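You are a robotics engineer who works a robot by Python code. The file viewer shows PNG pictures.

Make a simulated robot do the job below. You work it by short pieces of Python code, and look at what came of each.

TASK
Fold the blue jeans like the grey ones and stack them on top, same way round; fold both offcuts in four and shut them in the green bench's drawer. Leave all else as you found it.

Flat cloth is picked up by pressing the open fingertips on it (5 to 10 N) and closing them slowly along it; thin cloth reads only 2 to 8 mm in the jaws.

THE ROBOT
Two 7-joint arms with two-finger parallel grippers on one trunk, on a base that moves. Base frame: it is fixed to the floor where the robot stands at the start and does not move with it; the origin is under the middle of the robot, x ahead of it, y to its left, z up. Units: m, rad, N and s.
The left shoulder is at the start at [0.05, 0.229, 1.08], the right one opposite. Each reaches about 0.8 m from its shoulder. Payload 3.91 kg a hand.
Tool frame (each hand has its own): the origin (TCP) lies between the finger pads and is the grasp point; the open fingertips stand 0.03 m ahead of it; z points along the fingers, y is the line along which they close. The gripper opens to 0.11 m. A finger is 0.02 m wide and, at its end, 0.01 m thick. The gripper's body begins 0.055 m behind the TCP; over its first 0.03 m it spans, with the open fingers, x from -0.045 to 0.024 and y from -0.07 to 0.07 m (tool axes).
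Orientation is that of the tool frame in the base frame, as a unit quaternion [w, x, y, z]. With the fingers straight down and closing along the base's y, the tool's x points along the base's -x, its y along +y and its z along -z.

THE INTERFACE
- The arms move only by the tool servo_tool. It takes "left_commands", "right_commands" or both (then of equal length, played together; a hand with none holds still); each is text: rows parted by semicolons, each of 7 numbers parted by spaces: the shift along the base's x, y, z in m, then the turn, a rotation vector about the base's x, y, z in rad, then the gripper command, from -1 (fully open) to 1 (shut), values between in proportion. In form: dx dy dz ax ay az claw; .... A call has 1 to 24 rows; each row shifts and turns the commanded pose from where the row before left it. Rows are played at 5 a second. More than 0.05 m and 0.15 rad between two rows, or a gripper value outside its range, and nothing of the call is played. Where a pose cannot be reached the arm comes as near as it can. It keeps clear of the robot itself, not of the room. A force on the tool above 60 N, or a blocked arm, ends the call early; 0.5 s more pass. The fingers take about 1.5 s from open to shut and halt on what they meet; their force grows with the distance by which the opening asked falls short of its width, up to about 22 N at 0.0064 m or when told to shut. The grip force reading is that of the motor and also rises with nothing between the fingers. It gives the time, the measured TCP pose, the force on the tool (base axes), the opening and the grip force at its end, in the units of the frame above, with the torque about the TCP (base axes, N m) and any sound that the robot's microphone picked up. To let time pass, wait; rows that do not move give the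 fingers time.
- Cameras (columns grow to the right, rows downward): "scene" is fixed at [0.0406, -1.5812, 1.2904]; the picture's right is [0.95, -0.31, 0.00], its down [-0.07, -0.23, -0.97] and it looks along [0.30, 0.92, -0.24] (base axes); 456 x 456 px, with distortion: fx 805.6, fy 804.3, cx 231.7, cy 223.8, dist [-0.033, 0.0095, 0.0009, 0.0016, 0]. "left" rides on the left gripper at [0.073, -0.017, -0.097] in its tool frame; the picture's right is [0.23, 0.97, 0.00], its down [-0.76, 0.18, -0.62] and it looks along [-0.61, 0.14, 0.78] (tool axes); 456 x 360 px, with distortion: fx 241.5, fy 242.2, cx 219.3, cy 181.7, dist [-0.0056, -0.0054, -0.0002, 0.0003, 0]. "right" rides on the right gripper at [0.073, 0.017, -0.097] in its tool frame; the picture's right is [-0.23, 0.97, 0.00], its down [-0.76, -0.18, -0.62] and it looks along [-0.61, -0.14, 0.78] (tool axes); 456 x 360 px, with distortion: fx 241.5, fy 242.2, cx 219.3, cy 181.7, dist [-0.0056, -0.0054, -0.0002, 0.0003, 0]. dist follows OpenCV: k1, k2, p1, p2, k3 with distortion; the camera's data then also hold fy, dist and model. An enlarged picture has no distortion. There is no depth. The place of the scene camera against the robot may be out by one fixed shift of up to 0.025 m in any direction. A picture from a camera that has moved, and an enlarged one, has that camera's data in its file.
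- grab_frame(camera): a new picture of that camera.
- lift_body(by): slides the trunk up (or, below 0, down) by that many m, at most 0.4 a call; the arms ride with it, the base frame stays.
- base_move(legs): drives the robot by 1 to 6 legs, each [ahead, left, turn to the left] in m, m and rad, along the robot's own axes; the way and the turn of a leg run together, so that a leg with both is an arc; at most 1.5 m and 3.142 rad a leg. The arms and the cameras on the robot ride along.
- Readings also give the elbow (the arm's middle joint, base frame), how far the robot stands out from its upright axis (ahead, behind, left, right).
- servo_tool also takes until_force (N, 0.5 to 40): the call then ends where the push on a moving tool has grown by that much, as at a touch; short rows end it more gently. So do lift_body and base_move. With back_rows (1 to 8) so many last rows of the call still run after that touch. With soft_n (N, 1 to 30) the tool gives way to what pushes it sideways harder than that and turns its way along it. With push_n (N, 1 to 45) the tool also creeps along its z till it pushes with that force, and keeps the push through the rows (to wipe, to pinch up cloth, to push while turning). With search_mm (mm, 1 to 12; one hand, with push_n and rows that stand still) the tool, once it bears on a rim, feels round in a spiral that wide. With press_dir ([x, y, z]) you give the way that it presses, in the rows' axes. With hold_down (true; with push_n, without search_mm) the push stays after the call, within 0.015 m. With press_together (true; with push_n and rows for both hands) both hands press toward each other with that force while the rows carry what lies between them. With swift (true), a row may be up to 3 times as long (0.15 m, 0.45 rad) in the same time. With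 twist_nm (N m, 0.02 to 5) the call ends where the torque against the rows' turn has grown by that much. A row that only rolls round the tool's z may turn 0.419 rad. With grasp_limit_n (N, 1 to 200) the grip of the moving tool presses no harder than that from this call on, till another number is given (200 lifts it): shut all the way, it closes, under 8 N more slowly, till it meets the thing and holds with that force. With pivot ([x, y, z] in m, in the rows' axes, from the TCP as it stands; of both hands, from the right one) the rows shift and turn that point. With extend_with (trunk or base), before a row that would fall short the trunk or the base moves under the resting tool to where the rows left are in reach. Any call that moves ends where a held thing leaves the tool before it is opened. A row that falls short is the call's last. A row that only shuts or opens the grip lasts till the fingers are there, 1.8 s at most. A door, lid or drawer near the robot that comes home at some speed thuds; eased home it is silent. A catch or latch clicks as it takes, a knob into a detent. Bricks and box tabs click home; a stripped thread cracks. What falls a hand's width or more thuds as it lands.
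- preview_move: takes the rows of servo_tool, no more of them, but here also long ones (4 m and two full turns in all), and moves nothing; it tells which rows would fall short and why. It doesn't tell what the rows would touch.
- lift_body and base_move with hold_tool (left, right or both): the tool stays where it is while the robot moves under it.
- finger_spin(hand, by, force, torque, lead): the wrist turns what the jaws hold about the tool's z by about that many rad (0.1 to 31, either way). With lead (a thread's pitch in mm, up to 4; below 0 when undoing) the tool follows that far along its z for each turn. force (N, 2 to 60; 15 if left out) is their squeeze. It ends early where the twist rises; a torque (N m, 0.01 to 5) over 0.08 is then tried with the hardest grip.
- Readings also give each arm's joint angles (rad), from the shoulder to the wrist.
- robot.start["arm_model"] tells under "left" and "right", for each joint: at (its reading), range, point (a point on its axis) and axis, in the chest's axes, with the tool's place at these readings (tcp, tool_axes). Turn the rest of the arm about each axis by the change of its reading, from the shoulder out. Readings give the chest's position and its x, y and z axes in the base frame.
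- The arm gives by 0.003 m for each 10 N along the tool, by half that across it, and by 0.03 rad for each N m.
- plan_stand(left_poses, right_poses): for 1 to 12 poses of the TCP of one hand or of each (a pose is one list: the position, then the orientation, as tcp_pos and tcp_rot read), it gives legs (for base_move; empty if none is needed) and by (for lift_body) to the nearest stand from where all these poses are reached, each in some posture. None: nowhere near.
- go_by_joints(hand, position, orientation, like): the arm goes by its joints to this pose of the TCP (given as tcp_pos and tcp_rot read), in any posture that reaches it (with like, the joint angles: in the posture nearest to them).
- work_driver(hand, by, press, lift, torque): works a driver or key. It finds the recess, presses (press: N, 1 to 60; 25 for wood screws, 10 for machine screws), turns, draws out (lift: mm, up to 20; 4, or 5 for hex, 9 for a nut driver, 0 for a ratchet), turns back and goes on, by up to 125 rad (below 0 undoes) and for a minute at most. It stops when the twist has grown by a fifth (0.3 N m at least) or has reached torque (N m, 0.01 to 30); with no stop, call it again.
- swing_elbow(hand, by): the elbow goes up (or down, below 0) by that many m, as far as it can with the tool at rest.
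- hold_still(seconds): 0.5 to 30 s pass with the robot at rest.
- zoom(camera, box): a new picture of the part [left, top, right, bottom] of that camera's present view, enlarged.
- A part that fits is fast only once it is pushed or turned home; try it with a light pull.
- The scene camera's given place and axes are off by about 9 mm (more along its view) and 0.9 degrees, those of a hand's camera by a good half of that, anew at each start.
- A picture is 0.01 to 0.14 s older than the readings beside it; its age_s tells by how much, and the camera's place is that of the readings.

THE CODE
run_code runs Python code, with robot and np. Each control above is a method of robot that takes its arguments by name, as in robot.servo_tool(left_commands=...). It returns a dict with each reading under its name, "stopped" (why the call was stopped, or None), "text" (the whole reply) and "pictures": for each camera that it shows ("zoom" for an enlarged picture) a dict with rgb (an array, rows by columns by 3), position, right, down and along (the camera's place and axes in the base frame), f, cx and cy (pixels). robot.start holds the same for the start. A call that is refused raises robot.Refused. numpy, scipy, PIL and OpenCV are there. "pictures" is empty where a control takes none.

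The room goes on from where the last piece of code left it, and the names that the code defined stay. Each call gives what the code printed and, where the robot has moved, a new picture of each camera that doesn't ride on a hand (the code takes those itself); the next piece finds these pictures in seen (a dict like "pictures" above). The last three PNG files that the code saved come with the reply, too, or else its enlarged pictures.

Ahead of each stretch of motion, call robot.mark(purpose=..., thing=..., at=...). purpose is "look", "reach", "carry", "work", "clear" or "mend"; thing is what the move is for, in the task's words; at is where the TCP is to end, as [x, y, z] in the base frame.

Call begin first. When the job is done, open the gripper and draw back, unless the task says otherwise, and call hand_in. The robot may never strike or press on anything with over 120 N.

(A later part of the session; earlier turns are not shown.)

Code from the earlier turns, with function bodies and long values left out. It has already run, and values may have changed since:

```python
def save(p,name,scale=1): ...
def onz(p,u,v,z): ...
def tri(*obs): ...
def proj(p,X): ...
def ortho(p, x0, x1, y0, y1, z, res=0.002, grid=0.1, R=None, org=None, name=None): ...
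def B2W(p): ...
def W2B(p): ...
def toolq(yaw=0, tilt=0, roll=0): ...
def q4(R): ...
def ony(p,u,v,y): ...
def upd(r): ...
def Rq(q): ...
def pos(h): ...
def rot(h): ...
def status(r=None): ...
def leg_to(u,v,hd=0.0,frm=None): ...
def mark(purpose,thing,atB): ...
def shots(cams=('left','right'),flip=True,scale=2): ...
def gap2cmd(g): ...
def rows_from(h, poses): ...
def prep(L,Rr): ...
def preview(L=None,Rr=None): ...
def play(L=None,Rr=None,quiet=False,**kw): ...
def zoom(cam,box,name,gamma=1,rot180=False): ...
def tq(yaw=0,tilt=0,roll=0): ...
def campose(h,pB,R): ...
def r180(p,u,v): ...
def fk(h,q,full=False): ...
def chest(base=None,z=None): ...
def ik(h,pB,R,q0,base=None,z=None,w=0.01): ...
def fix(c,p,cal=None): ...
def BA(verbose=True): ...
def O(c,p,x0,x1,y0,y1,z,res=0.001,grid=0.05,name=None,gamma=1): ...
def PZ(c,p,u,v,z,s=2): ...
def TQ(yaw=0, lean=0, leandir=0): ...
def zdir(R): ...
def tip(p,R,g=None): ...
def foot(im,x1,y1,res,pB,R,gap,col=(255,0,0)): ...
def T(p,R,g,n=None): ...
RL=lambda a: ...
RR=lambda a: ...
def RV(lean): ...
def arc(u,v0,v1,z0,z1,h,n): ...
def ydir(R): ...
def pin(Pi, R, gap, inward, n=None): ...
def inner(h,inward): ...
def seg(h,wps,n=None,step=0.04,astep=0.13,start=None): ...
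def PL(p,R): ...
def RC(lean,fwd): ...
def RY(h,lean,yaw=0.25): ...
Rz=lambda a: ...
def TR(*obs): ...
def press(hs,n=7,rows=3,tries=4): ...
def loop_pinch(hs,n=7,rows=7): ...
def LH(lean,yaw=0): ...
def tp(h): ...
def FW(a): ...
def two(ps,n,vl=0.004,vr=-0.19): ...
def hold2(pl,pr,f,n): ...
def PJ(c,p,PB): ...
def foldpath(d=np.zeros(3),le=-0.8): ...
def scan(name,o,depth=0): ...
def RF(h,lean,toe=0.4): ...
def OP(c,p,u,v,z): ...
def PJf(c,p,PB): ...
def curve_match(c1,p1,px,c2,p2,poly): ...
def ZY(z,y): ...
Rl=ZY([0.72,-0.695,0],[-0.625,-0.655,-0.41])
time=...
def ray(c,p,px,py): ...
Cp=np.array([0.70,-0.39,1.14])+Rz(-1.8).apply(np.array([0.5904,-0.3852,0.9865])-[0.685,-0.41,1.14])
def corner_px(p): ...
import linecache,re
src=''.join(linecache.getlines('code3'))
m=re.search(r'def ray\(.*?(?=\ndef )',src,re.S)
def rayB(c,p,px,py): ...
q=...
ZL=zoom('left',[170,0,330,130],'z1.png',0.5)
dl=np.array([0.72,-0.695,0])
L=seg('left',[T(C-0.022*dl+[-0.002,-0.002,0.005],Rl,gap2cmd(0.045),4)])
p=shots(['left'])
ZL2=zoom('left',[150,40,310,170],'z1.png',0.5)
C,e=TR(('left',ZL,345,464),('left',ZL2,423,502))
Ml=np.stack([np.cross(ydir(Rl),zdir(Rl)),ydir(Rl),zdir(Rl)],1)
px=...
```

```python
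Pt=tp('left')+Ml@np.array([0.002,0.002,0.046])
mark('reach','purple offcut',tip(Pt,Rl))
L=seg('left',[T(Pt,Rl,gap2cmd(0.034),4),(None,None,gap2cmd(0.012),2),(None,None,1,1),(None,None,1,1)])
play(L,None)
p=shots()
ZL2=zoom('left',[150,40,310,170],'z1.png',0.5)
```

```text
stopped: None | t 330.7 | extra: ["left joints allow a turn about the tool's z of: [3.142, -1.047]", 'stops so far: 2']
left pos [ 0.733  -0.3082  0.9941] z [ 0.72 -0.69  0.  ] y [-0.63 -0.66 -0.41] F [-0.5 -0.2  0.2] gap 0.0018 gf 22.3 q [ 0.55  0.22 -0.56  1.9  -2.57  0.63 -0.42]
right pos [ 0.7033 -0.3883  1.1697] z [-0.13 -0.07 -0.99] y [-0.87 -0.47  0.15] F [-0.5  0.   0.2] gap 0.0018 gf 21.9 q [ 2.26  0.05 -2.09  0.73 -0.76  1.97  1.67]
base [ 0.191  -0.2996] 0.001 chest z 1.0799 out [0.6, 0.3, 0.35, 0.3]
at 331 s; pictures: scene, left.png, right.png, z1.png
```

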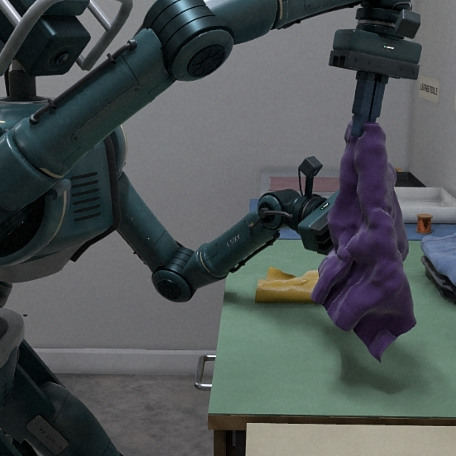

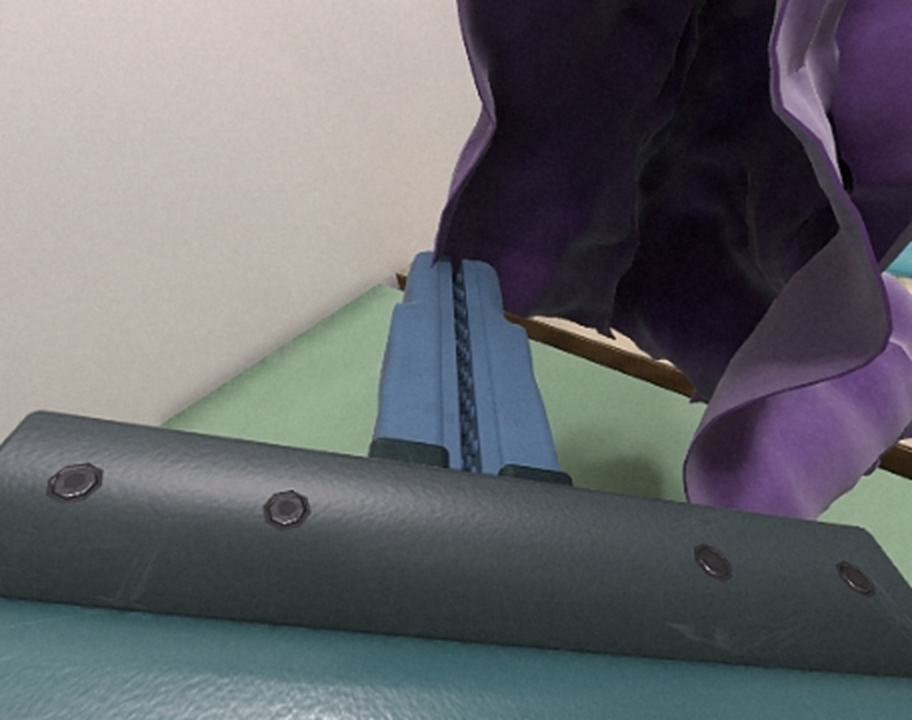

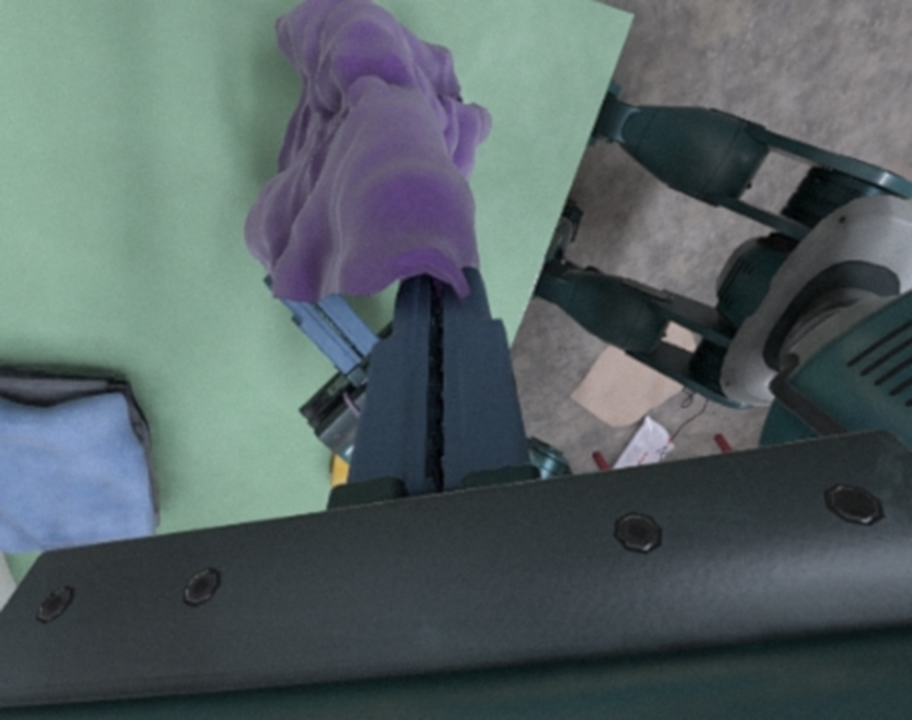

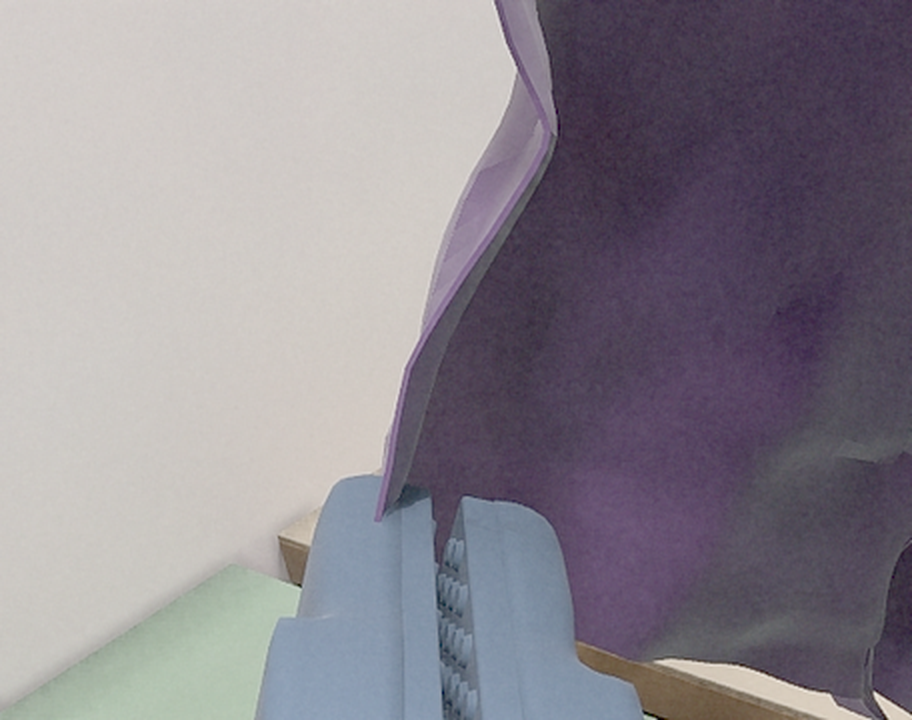

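```python
def HD(h,fw,lean):
    s=1 if h=='left' else -1
    return FW(fw)*TQ(s*1.571,lean,-s*np.pi/2)
mark('carry','purple offcut',[0.66,-0.18,1.14])
Rmid=Rz(1.3)*rot('right')
Rr=seg('right',[T([0.69,-0.40,1.135],Rmid,1,10),T([0.66,-0.40,1.11],HD('right',0.25,0.2),1,11),(None,None,None,1)])
L=seg('left',[T([0.735,-0.255,1.04],ZY([0.5,-0.62,-0.6],[-0.85,-0.4,-0.3]),1,10),T([0.66,-0.195,1.11],HD('left',0.25,0.35),1,11),(None,None,None,1)])
print(len(L),len(Rr))
r=preview(L,Rr)
if 'every row' in r['text']:
    play(L,Rr)
    time.sleep(1.5)
    p=shots();PF_=p
    ZS=zoom('scene',[230,110,450,350],'zs.png',0.55)
```

```text
22 22
every row is in reach
stopped: None | t 335.5 | extra: ["left joints allow a turn about the tool's z of: [2.443, -3.491]", "right joints allow a turn about the tool's z of: [4.014, -2.443]", 'stops so far: 2']
left pos [ 0.6523 -0.1849  1.1368] z [ 0.23 -0.35 -0.91] y [-0.97 -0.   -0.25] F [-0.5 -2.  -0.1] gap 0.0018 gf 22.4 q [ 1.58  0.51 -0.79  1.66 -1.56  1.92 -0.47]
right pos [ 0.6527 -0.4071  1.138 ] z [ 0.24  0.21 -0.95] y [0.97 0.   0.25] F [-0.7  0.6 -0.6] gap 0.0018 gf 21.8 q [ 2.22  0.62 -1.68  1.63 -1.13  1.5  -0.55]
base [ 0.191  -0.2996] 0.001 chest z 1.08 out [0.51, 0.3, 0.44, 0.46]
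at 336 s; pictures: scene, left.png, right.png, zs.png
```

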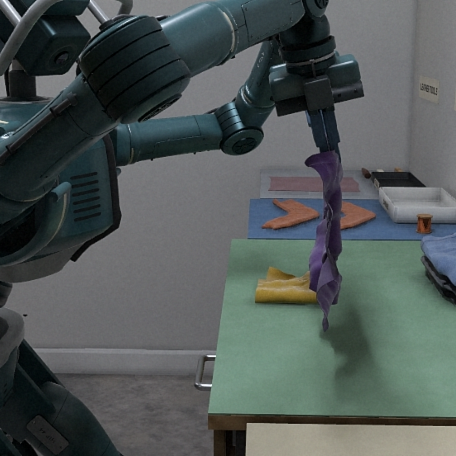

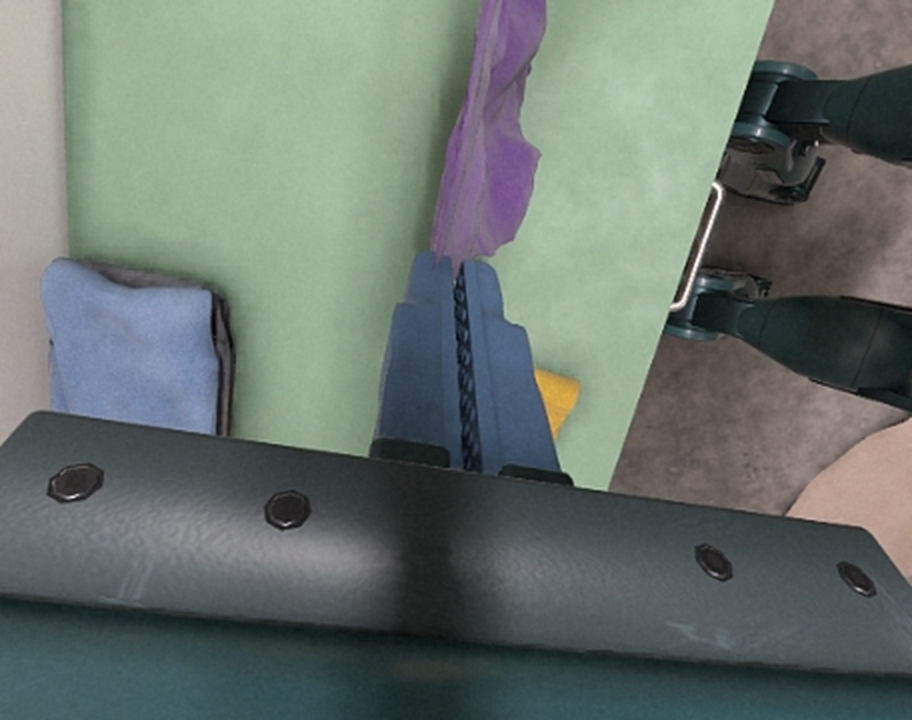

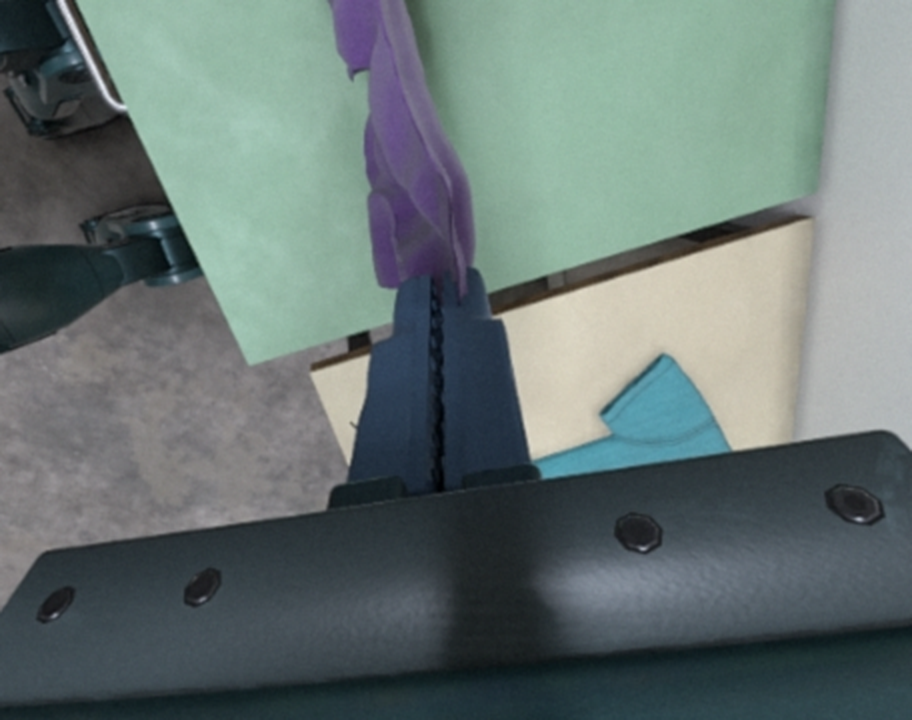

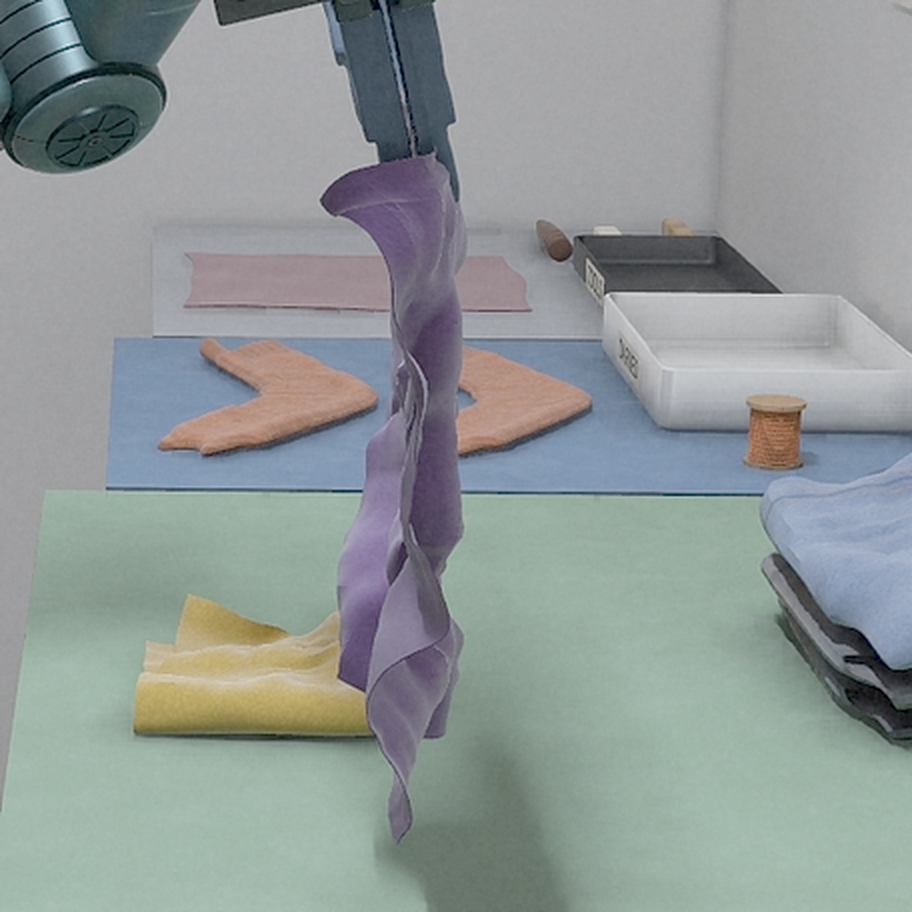

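```python
def onv(c,p,px,py,v):
    o,d=rayB(c,p,px,py);return o+d*(v-o[1])/d[1]
print('BR',[onv('scene',ZS,398,842,v) for v in (-0.41,-0.44)])
print('BL',[onv('scene',ZS,340,680,v) for v in (-0.18,-0.21)],onv('scene',ZS,440,737,-0.3))
print('TR',[onv('scene',ZS,322,203,v) for v in (-0.41,-0.44)],onv('scene',ZS,430,155,-0.41))
print(TR(('scene',ZS,398,842),('right',p['right'],352,78)))
print(tp('left'),tp('right'))
ZL=zoom('left',[180,0,320,140],'z1.png',0.6)
ZR=zoom('right',[130,0,280,160],'z2.png',0.6)
```

```text
BR [array([ 0.6563, -0.41  ,  0.8747]), array([ 0.6541, -0.44  ,  0.886 ])]
BL [array([ 0.645 , -0.18  ,  0.8622]), array([ 0.6435, -0.21  ,  0.8718])] [ 0.6793 -0.3     0.8781]
TR [array([ 0.6201, -0.41  ,  1.1083]), array([ 0.6189, -0.44  ,  1.1129])] [ 0.6566 -0.41    1.1259]
(array([ 0.6643, -0.3129,  0.8381]), [0.0007, 0.0007])
[ 0.6593 -0.1954  1.1096] [ 0.66   -0.4009  1.1096]
at 336 s; pictures: z1.png, z2.png
```

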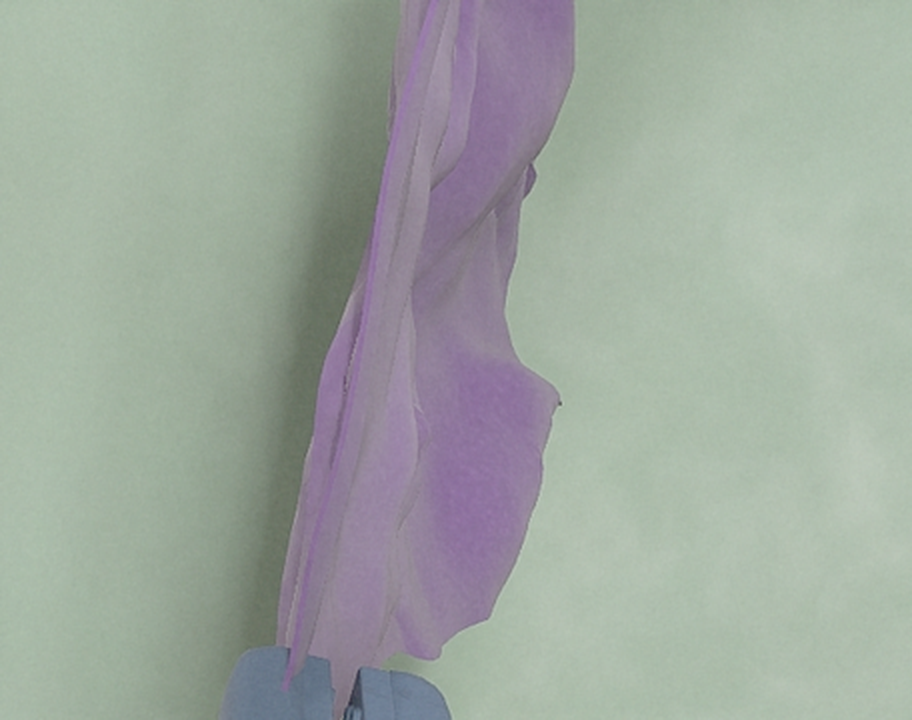

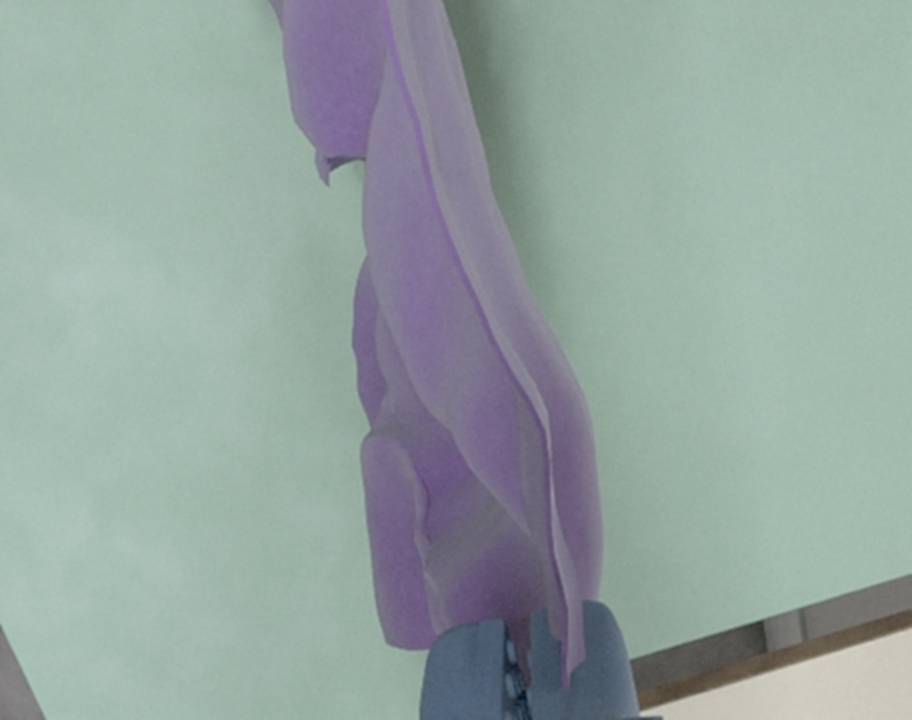

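```python
vl,vr=-0.195,-0.401
def both(pts):
    L=seg('left',[T([u,vl,z],HD('left',fw,0.35),1,n) for u,z,fw,n in pts])
    Rr=seg('right',[T([u,vr,z],HD('right',fw,0.2),1,n) for u,z,fw,n in pts])
    return L,Rr
mark('work','purple offcut',[0.78,-0.185,0.92])
L,Rr=both([(0.60,1.07,0.3,3),(0.585,1.052,0.3,2),(0.60,1.035,0.27,2),(0.65,1.0,0.18,3),(0.71,0.955,0.08,3),(0.76,0.915,0.0,3),(0.785,0.893,-0.03,2)])
r=preview(L,Rr)
if 'every row' in r['text']:
    play(L,Rr)
    p=shots();PG_=p
    ZS=zoom('scene',[250,220,450,390],'zs.png',0.55)
```

```text
every row is in reach
stopped: None | t 340.6 | extra: ["left joints allow a turn about the tool's z of: [1.92, -3.84]", "right joints allow a turn about the tool's z of: [4.189, -1.92]", 'stops so far: 2']
left pos [ 0.7861 -0.1849  0.9208] z [-0.03 -0.34 -0.94] y [-1.    0.    0.03] F [-0.7 -1.3  0.2] gap 0.0018 gf 22.3 q [ 1.43  0.34 -1.17  0.96 -1.58  1.61 -0.97]
right pos [ 0.7865 -0.4065  0.9227] z [-0.03  0.19 -0.98] y [ 1.   -0.   -0.03] F [-0.6  1.  -0.5] gap 0.0018 gf 21.8 q [ 1.73  0.3  -1.8   0.94 -1.16  1.43 -0.97]
base [ 0.191  -0.2996] 0.001 chest z 1.0798 out [0.66, 0.3, 0.39, 0.37]
at 341 s; pictures: scene, left.png, right.png, zs.png
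```

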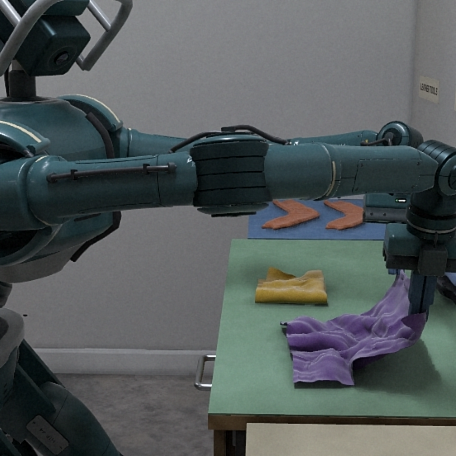

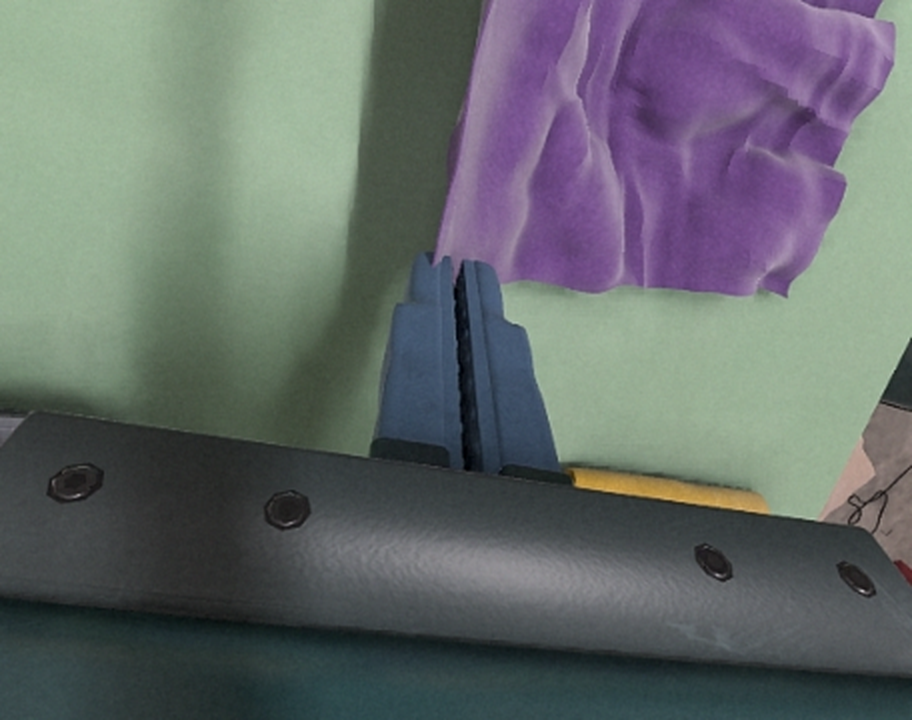

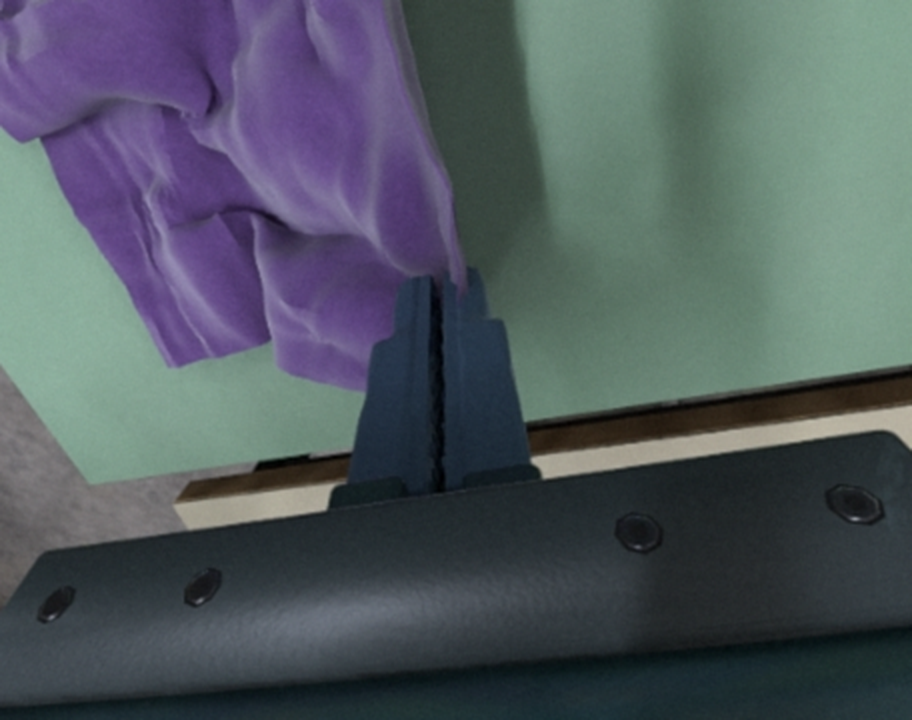

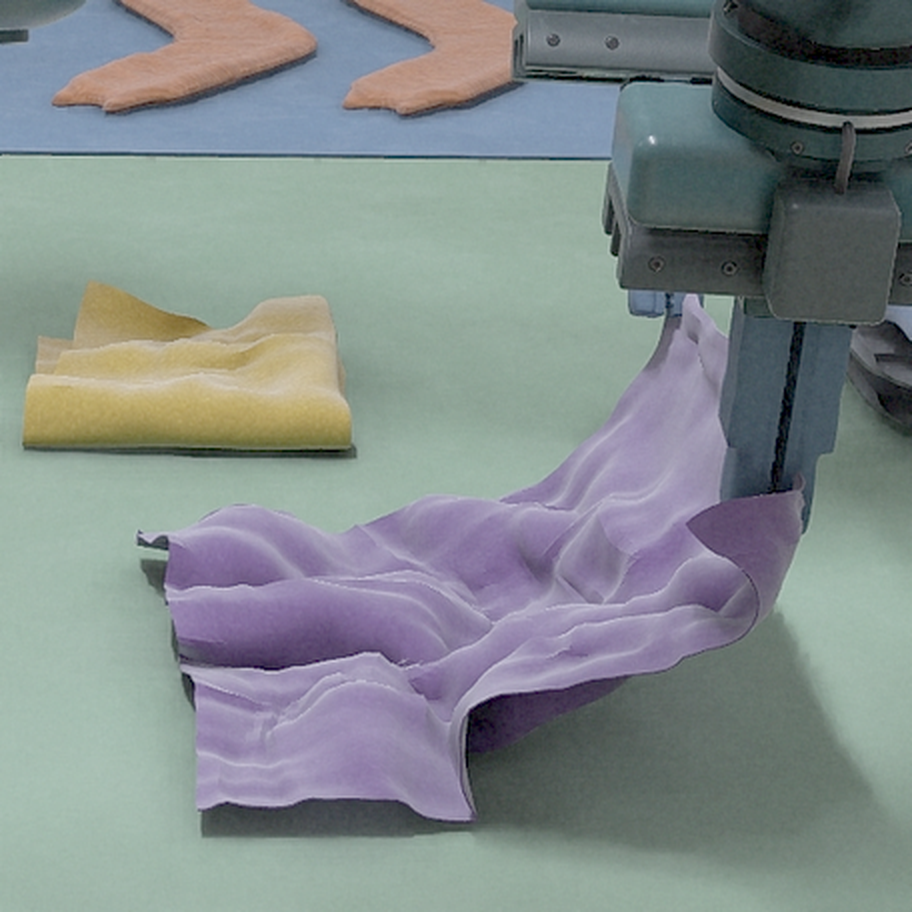

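```python
a=O('left',p['left'],0.55,0.85,-0.48,-0.12,0.812,res=0.0005,grid=0.02,name='o1.png',gamma=0.7)
a=O('right',p['right'],0.55,0.85,-0.48,-0.12,0.812,res=0.0005,grid=0.02,name='o2.png',gamma=0.7)
print('BL',TR(('scene',ZS,137,540),('left',p['left'],787,296)))
print('BR',TR(('scene',ZS,197,808),('right',p['right'],170,367)))
print('stepR',TR(('scene',ZS,474,818),('right',p['right'],270,343)),TR(('scene',ZS,470,710),('right',p['right'],278,368)))
```

```text
BL (array([ 0.5968, -0.2086,  0.8111]), [0.001, 0.001])
BR (array([ 0.615 , -0.4421,  0.8116]), [0.0009, 0.0009])
stepR (array([ 0.6891, -0.4384,  0.8152]), [0.0086, 0.0086]) (array([ 0.6947, -0.4387,  0.8448]), [0.0009, 0.0009])
at 341 s; pictures: o1.png, o2.png
```

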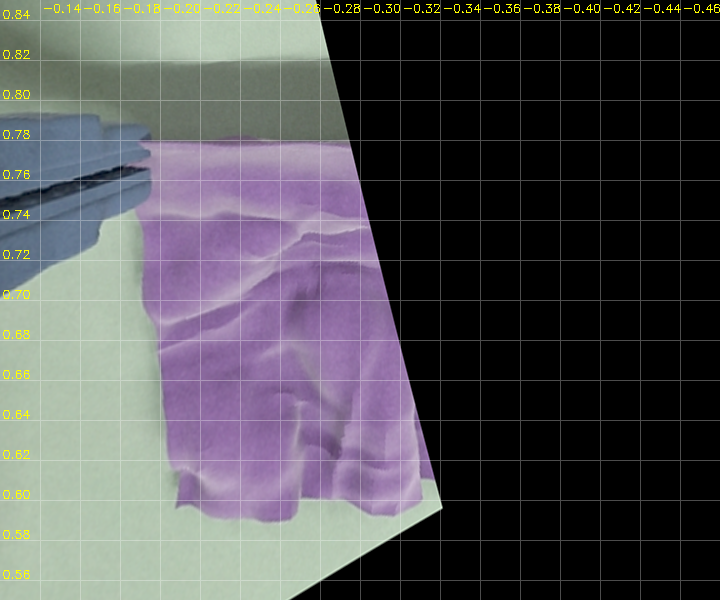

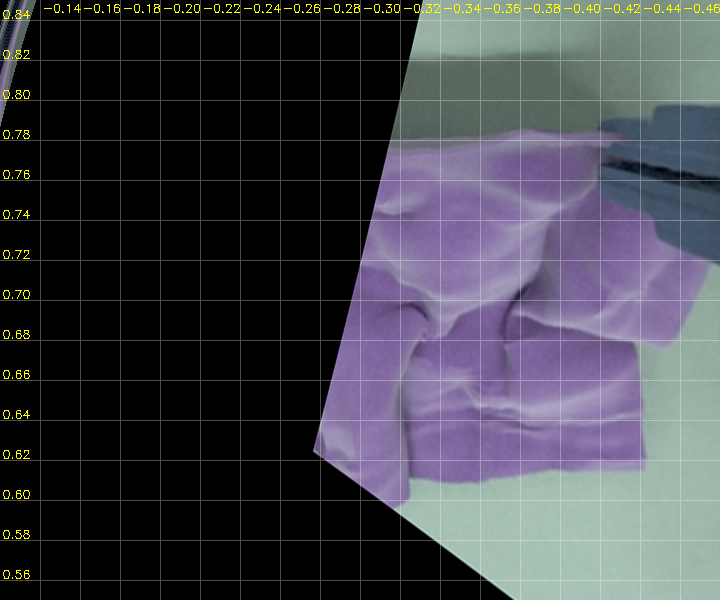

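```python
mark('work','purple offcut',[0.84,-0.19,0.89])
vl,vr=-0.198,-0.404
L,Rr=both([(0.815,0.878,0.05,2),(0.85,0.865,0.15,3)])
r=preview(L,Rr)
if 'every row' in r['text']:
    play(L,Rr)
    p=shots();PG_=p
    ZS=zoom('scene',[256,220,456,390],'zs.png',0.55)
```

```text
every row is in reach
stopped: None | t 342.2 | extra: ["left joints allow a turn about the tool's z of: [1.745, -4.189]", "right joints allow a turn about the tool's z of: [4.189, -1.745]", 'stops so far: 2']
left pos [ 0.846  -0.1881  0.8929] z [ 0.14 -0.34 -0.93] y [-0.99 -0.   -0.15] F [-0.7 -1.2  0.5] gap 0.0018 gf 21.9 q [ 1.43  0.22 -1.19  0.71 -1.67  1.4  -1.17]
right pos [ 0.846  -0.4107  0.8933] z [ 0.15  0.2  -0.97] y [ 0.99 -0.    0.15] F [-0.4  0.2 -0.8] gap 0.0018 gf 22.2 q [ 1.65  0.21 -1.8   0.71 -1.25  1.26 -1.12]
base [ 0.191  -0.2996] 0.001 chest z 1.0798 out [0.71, 0.3, 0.35, 0.34]
at 342 s; pictures: scene, left.png, right.png, zs.png
```

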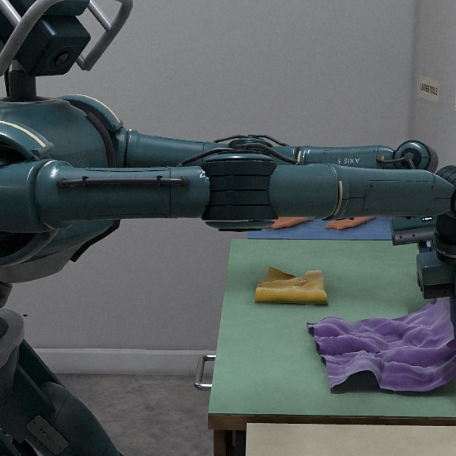

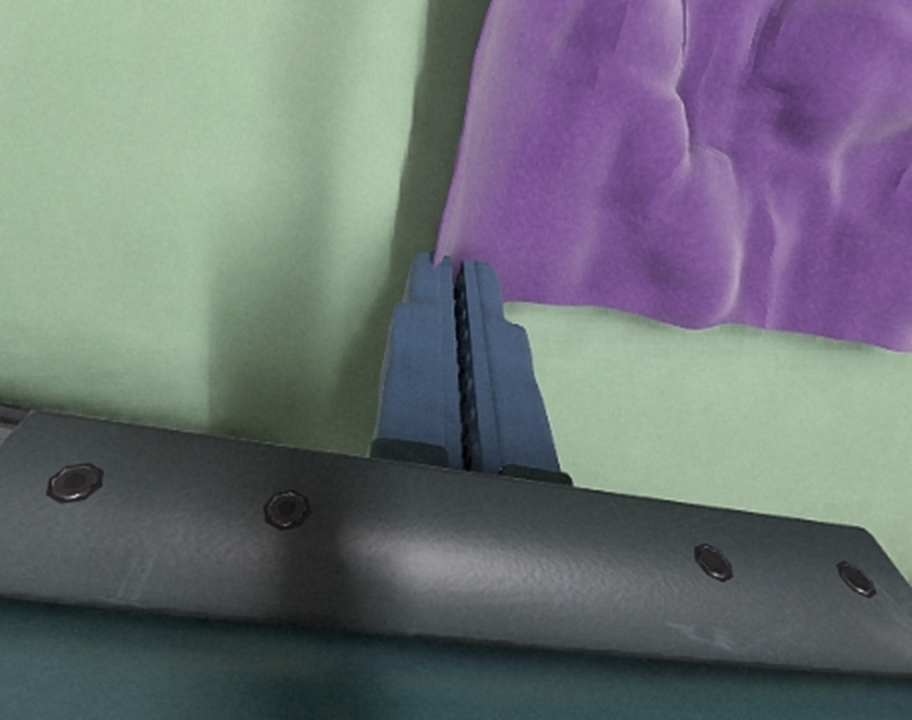

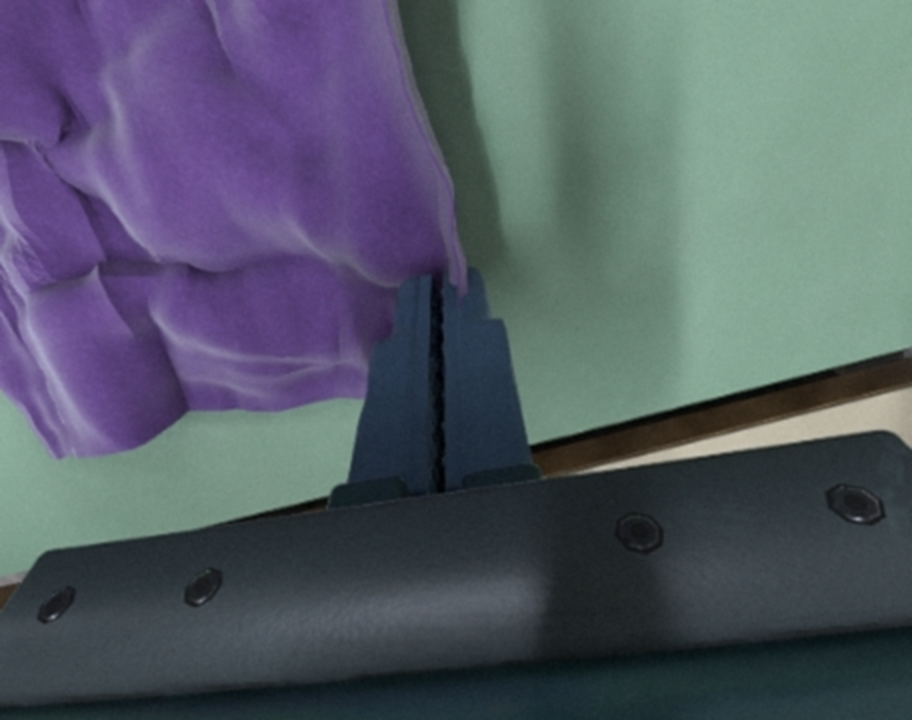

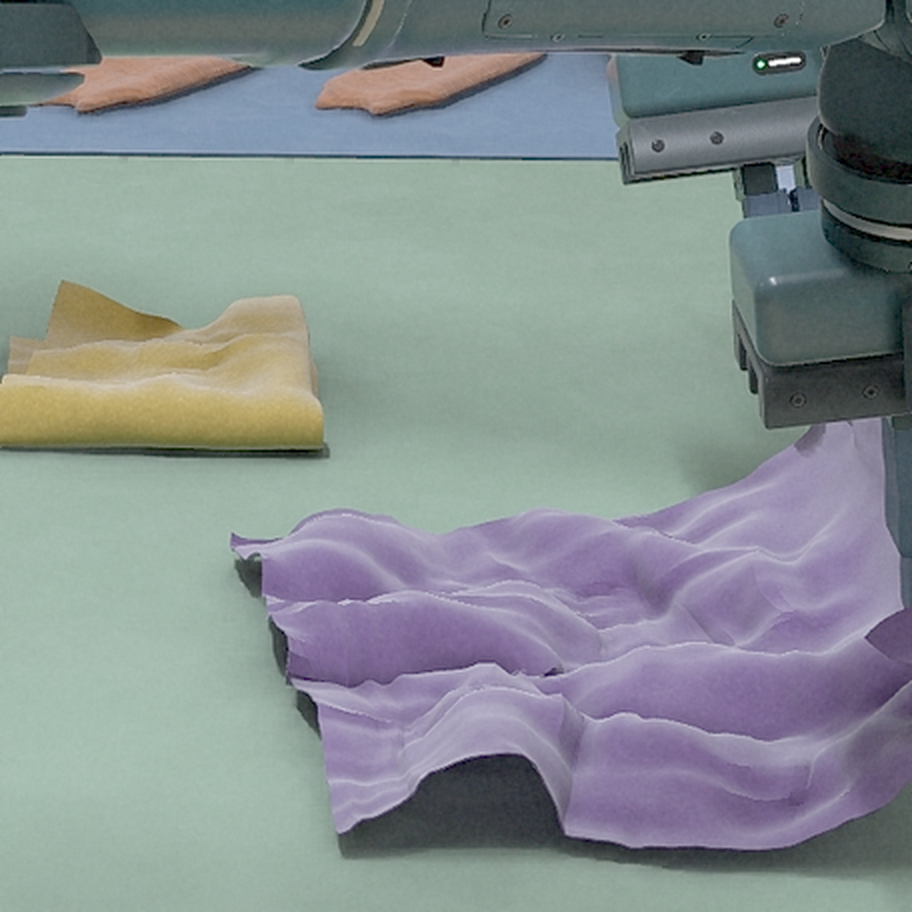

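```python
BL=PZ('scene',ZS,231,548,0.811);BR=TR(('scene',ZS,338,832),('right',p['right'],58,459));print(BL,BR)
def both2(pts):
    L=seg('left',[T([u-du,vl_,z],HD('left',fw,0.3),1,n) for u,du,vl_,z,fw,n in pts])
    Rr=seg('right',[T([u,vl_-0.205,z],HD('right',fw,0.2),1,n) for u,du,vl_,z,fw,n in pts])
    return L,Rr
mark('work','purple offcut',[0.65,-0.2,0.88])
L,Rr=both2([(0.835,0.002,-0.199,0.888,0.15,2),(0.80,0.005,-0.202,0.905,0.25,2),(0.76,0.009,-0.205,0.908,0.42,2),(0.72,0.013,-0.208,0.895,0.6,2),(0.685,0.017,-0.211,0.868,0.8,2)])
r=preview(L,Rr)
if 'every row' in r['text']:
    play(L,Rr)
    p=shots();PH_=p
    ZS=zoom('scene',[276,240,436,400],'zs.png',0.55)
```

```text
[ 0.641  -0.2145  0.811 ] (array([ 0.665 , -0.4556,  0.8113]), [0.002, 0.002])
every row is in reach
stopped: None | t 344.8 | extra: ["left joints allow a turn about the tool's z of: [3.84, -4.014]", "right joints allow a turn about the tool's z of: [4.014, -3.665]", 'stops so far: 2']
left pos [ 0.6475 -0.202   0.8885] z [ 0.69 -0.3  -0.66] y [-0.69  0.   -0.72] F [-0.5 -0.8  0.1] gap 0.0018 gf 21.9 q [ 1.13  0.81 -1.34  2.25 -2.58  1.22 -0.22]
right pos [ 0.6636 -0.4216  0.8886] z [ 0.7   0.2  -0.69] y [ 0.7  -0.    0.71] F [ 0.1 -2.5 -2.1] gap 0.0018 gf 22.0 q [ 1.81  0.79 -2.06  2.22 -2.52  1.01  0.17]
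base [ 0.191  -0.2996] 0.001 chest z 1.08 out [0.51, 0.3, 0.5, 0.51]
at 345 s; pictures: scene, left.png, right.png, zs.png
```

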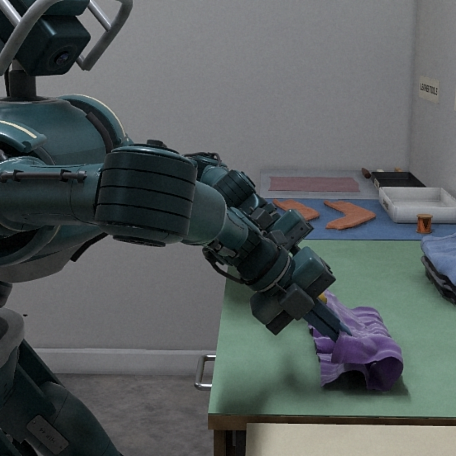

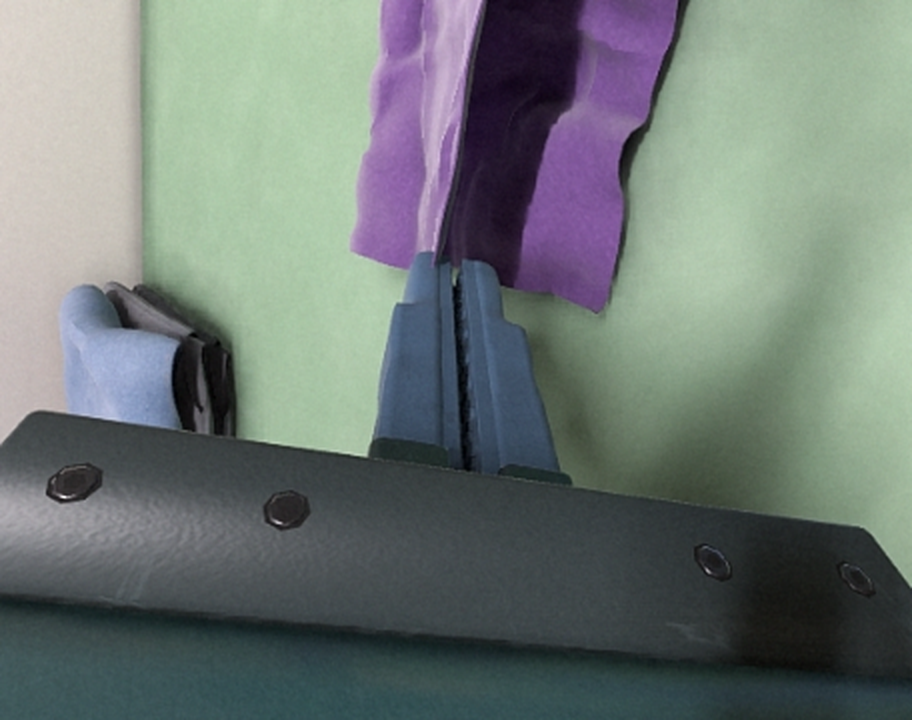

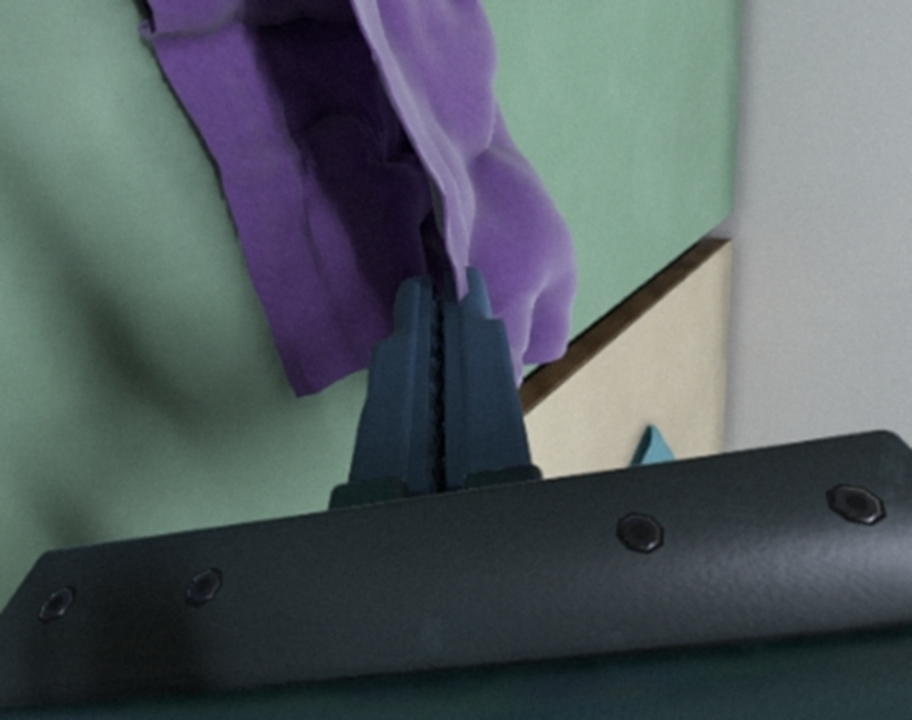

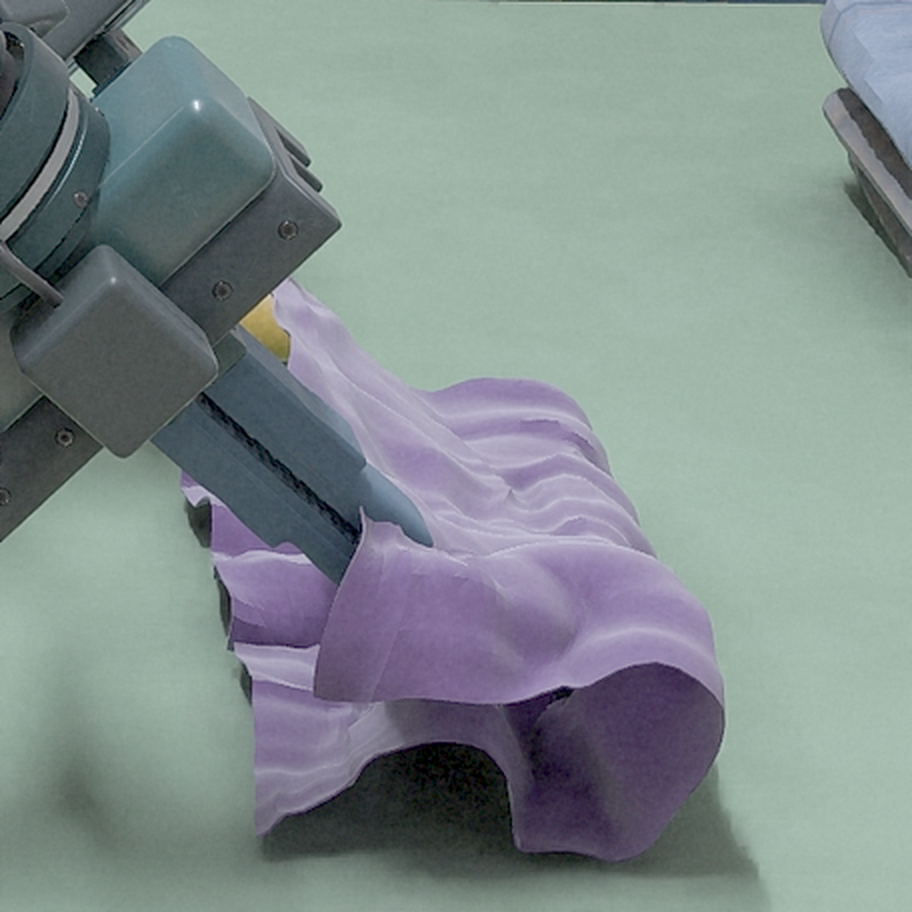

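```python
print('BL',TR(('left',p['left'],600,313),('scene',ZS,183,487)),PZ('left',p['left'],600,313,0.811))
print('BR',TR(('right',p['right'],297,397),('scene',ZS,260,835)))
print('TRc',[onv('scene',ZS,315,695,v) for v in (-0.44,-0.46)],onv('scene',ZS,361,508,-0.425))
print('TLc',onv('scene',ZS,278,285,-0.205))
print('spine',onv('scene',ZS,724,720,-0.45),PZ('left',p['left'],352,250,0.825))
print(tp('left'),tp('right'))
```

```text
BL (array([ 0.6429, -0.2062,  0.8071]), [0.0009, 0.0009]) [ 0.6405 -0.2071  0.811 ]
BR (array([ 0.6509, -0.4509,  0.8108]), [0.0015, 0.0015])
TRc [array([ 0.6647, -0.44  ,  0.8427]), array([ 0.6629, -0.46  ,  0.8511])] [ 0.6747 -0.425   0.8845]
TLc [ 0.6686 -0.205   0.8691]
spine [ 0.7593 -0.45    0.8443] [ 0.7625 -0.1984  0.825 ]
[ 0.6681 -0.211   0.8686] [ 0.6846 -0.4156  0.868 ]
at 345 s; pictures: none, as the robot has not moved
```

```python
mark('work','purple offcut',[0.628,-0.2,0.846])
Pl=np.array([0.648,-0.212,0.824]);Pr=np.array([0.669,-0.417,0.829])
lw=[-1,0,-1]
def lay(h,P,ln):
    a=seg(h,[T(P+[0.004,0,0.018],HD(h,0.82,ln),1,2),T(P,HD(h,0.82,ln),1,2),(None,None,None,1),pin(P,HD(h,0.82,ln),0.026,lw,3)])
    s=1 if h=='left' else -1
    b=seg(h,[pin(P+[-0.018,s*0.006,0.001],HD(h,0.68,ln),0.026,lw,2),pin(P+[-0.04,s*0.012,0.012],HD(h,0.5,ln),0.026,lw,2),T(P+[-0.02,s*0.03,0.09],HD(h,0.35,ln),gap2cmd(0.04),3)],start=a[-1])
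    return a,b
La,Lb=lay('left',Pl,0.3);Ra,Rb=lay('right',Pr,0.2)
r=preview(La+Lb,Ra+Rb)
if 'every row' in r['text']:
    play(La,Ra)
    mark('clear','purple offcut',[0.62,-0.17,0.94])
    play(Lb,Rb)
    p=shots();PI_=p
    ZS=zoom('scene',[276,260,436,420],'zs.png',0.55)
```

```text
every row is in reach
stopped: None | t 346.9 | extra: ["left joints allow a turn about the tool's z of: [3.665, -3.84]", "right joints allow a turn about the tool's z of: [3.84, -3.665]", 'stops so far: 2']
left pos [ 0.636  -0.2026  0.8534] z [ 0.69 -0.3  -0.66] y [-0.69 -0.   -0.73] F [-0.7 -0.4  0.1] gap 0.0259 gf 0.1 q [ 1.04  0.82 -1.39  2.26 -2.73  1.18 -0.18]
right pos [ 0.657  -0.4229  0.859 ] z [ 0.72  0.2  -0.67] y [0.68 0.   0.73] F [ 0.4 -3.5 -2.9] gap 0.0258 gf 0.0 q [ 1.72  0.78 -2.1   2.22 -2.69  1.03  0.24]
base [ 0.191  -0.2996] 0.001 chest z 1.0803 out [0.51, 0.3, 0.5, 0.51]
stopped: None | t 349.2 | extra: ["left joints allow a turn about the tool's z of: [2.618, -3.665]", "right joints allow a turn about the tool's z of: [3.316, -2.618]", 'stops so far: 2']
left pos [ 0.6185 -0.1723  0.9399] z [ 0.33 -0.29 -0.9 ] y [-0.94  0.   -0.35] F [-0.5 -0.6  0.4] gap 0.0403 gf 0.0 q [ 1.32  0.85 -1.17  2.15 -1.83  1.44 -0.38]
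right pos [ 0.6382 -0.4526  0.9456] z [ 0.34  0.2  -0.92] y [0.94 0.   0.35] F [-0.4 -1.8 -1.3] gap 0.0402 gf 0.0 q [ 2.08  0.86 -2.04  2.09 -1.57  1.04 -0.39]
base [ 0.191  -0.2996] 0.001 chest z 1.0803 out [0.49, 0.3, 0.52, 0.52]
at 349 s; pictures: scene, left.png, right.png, zs.png
```

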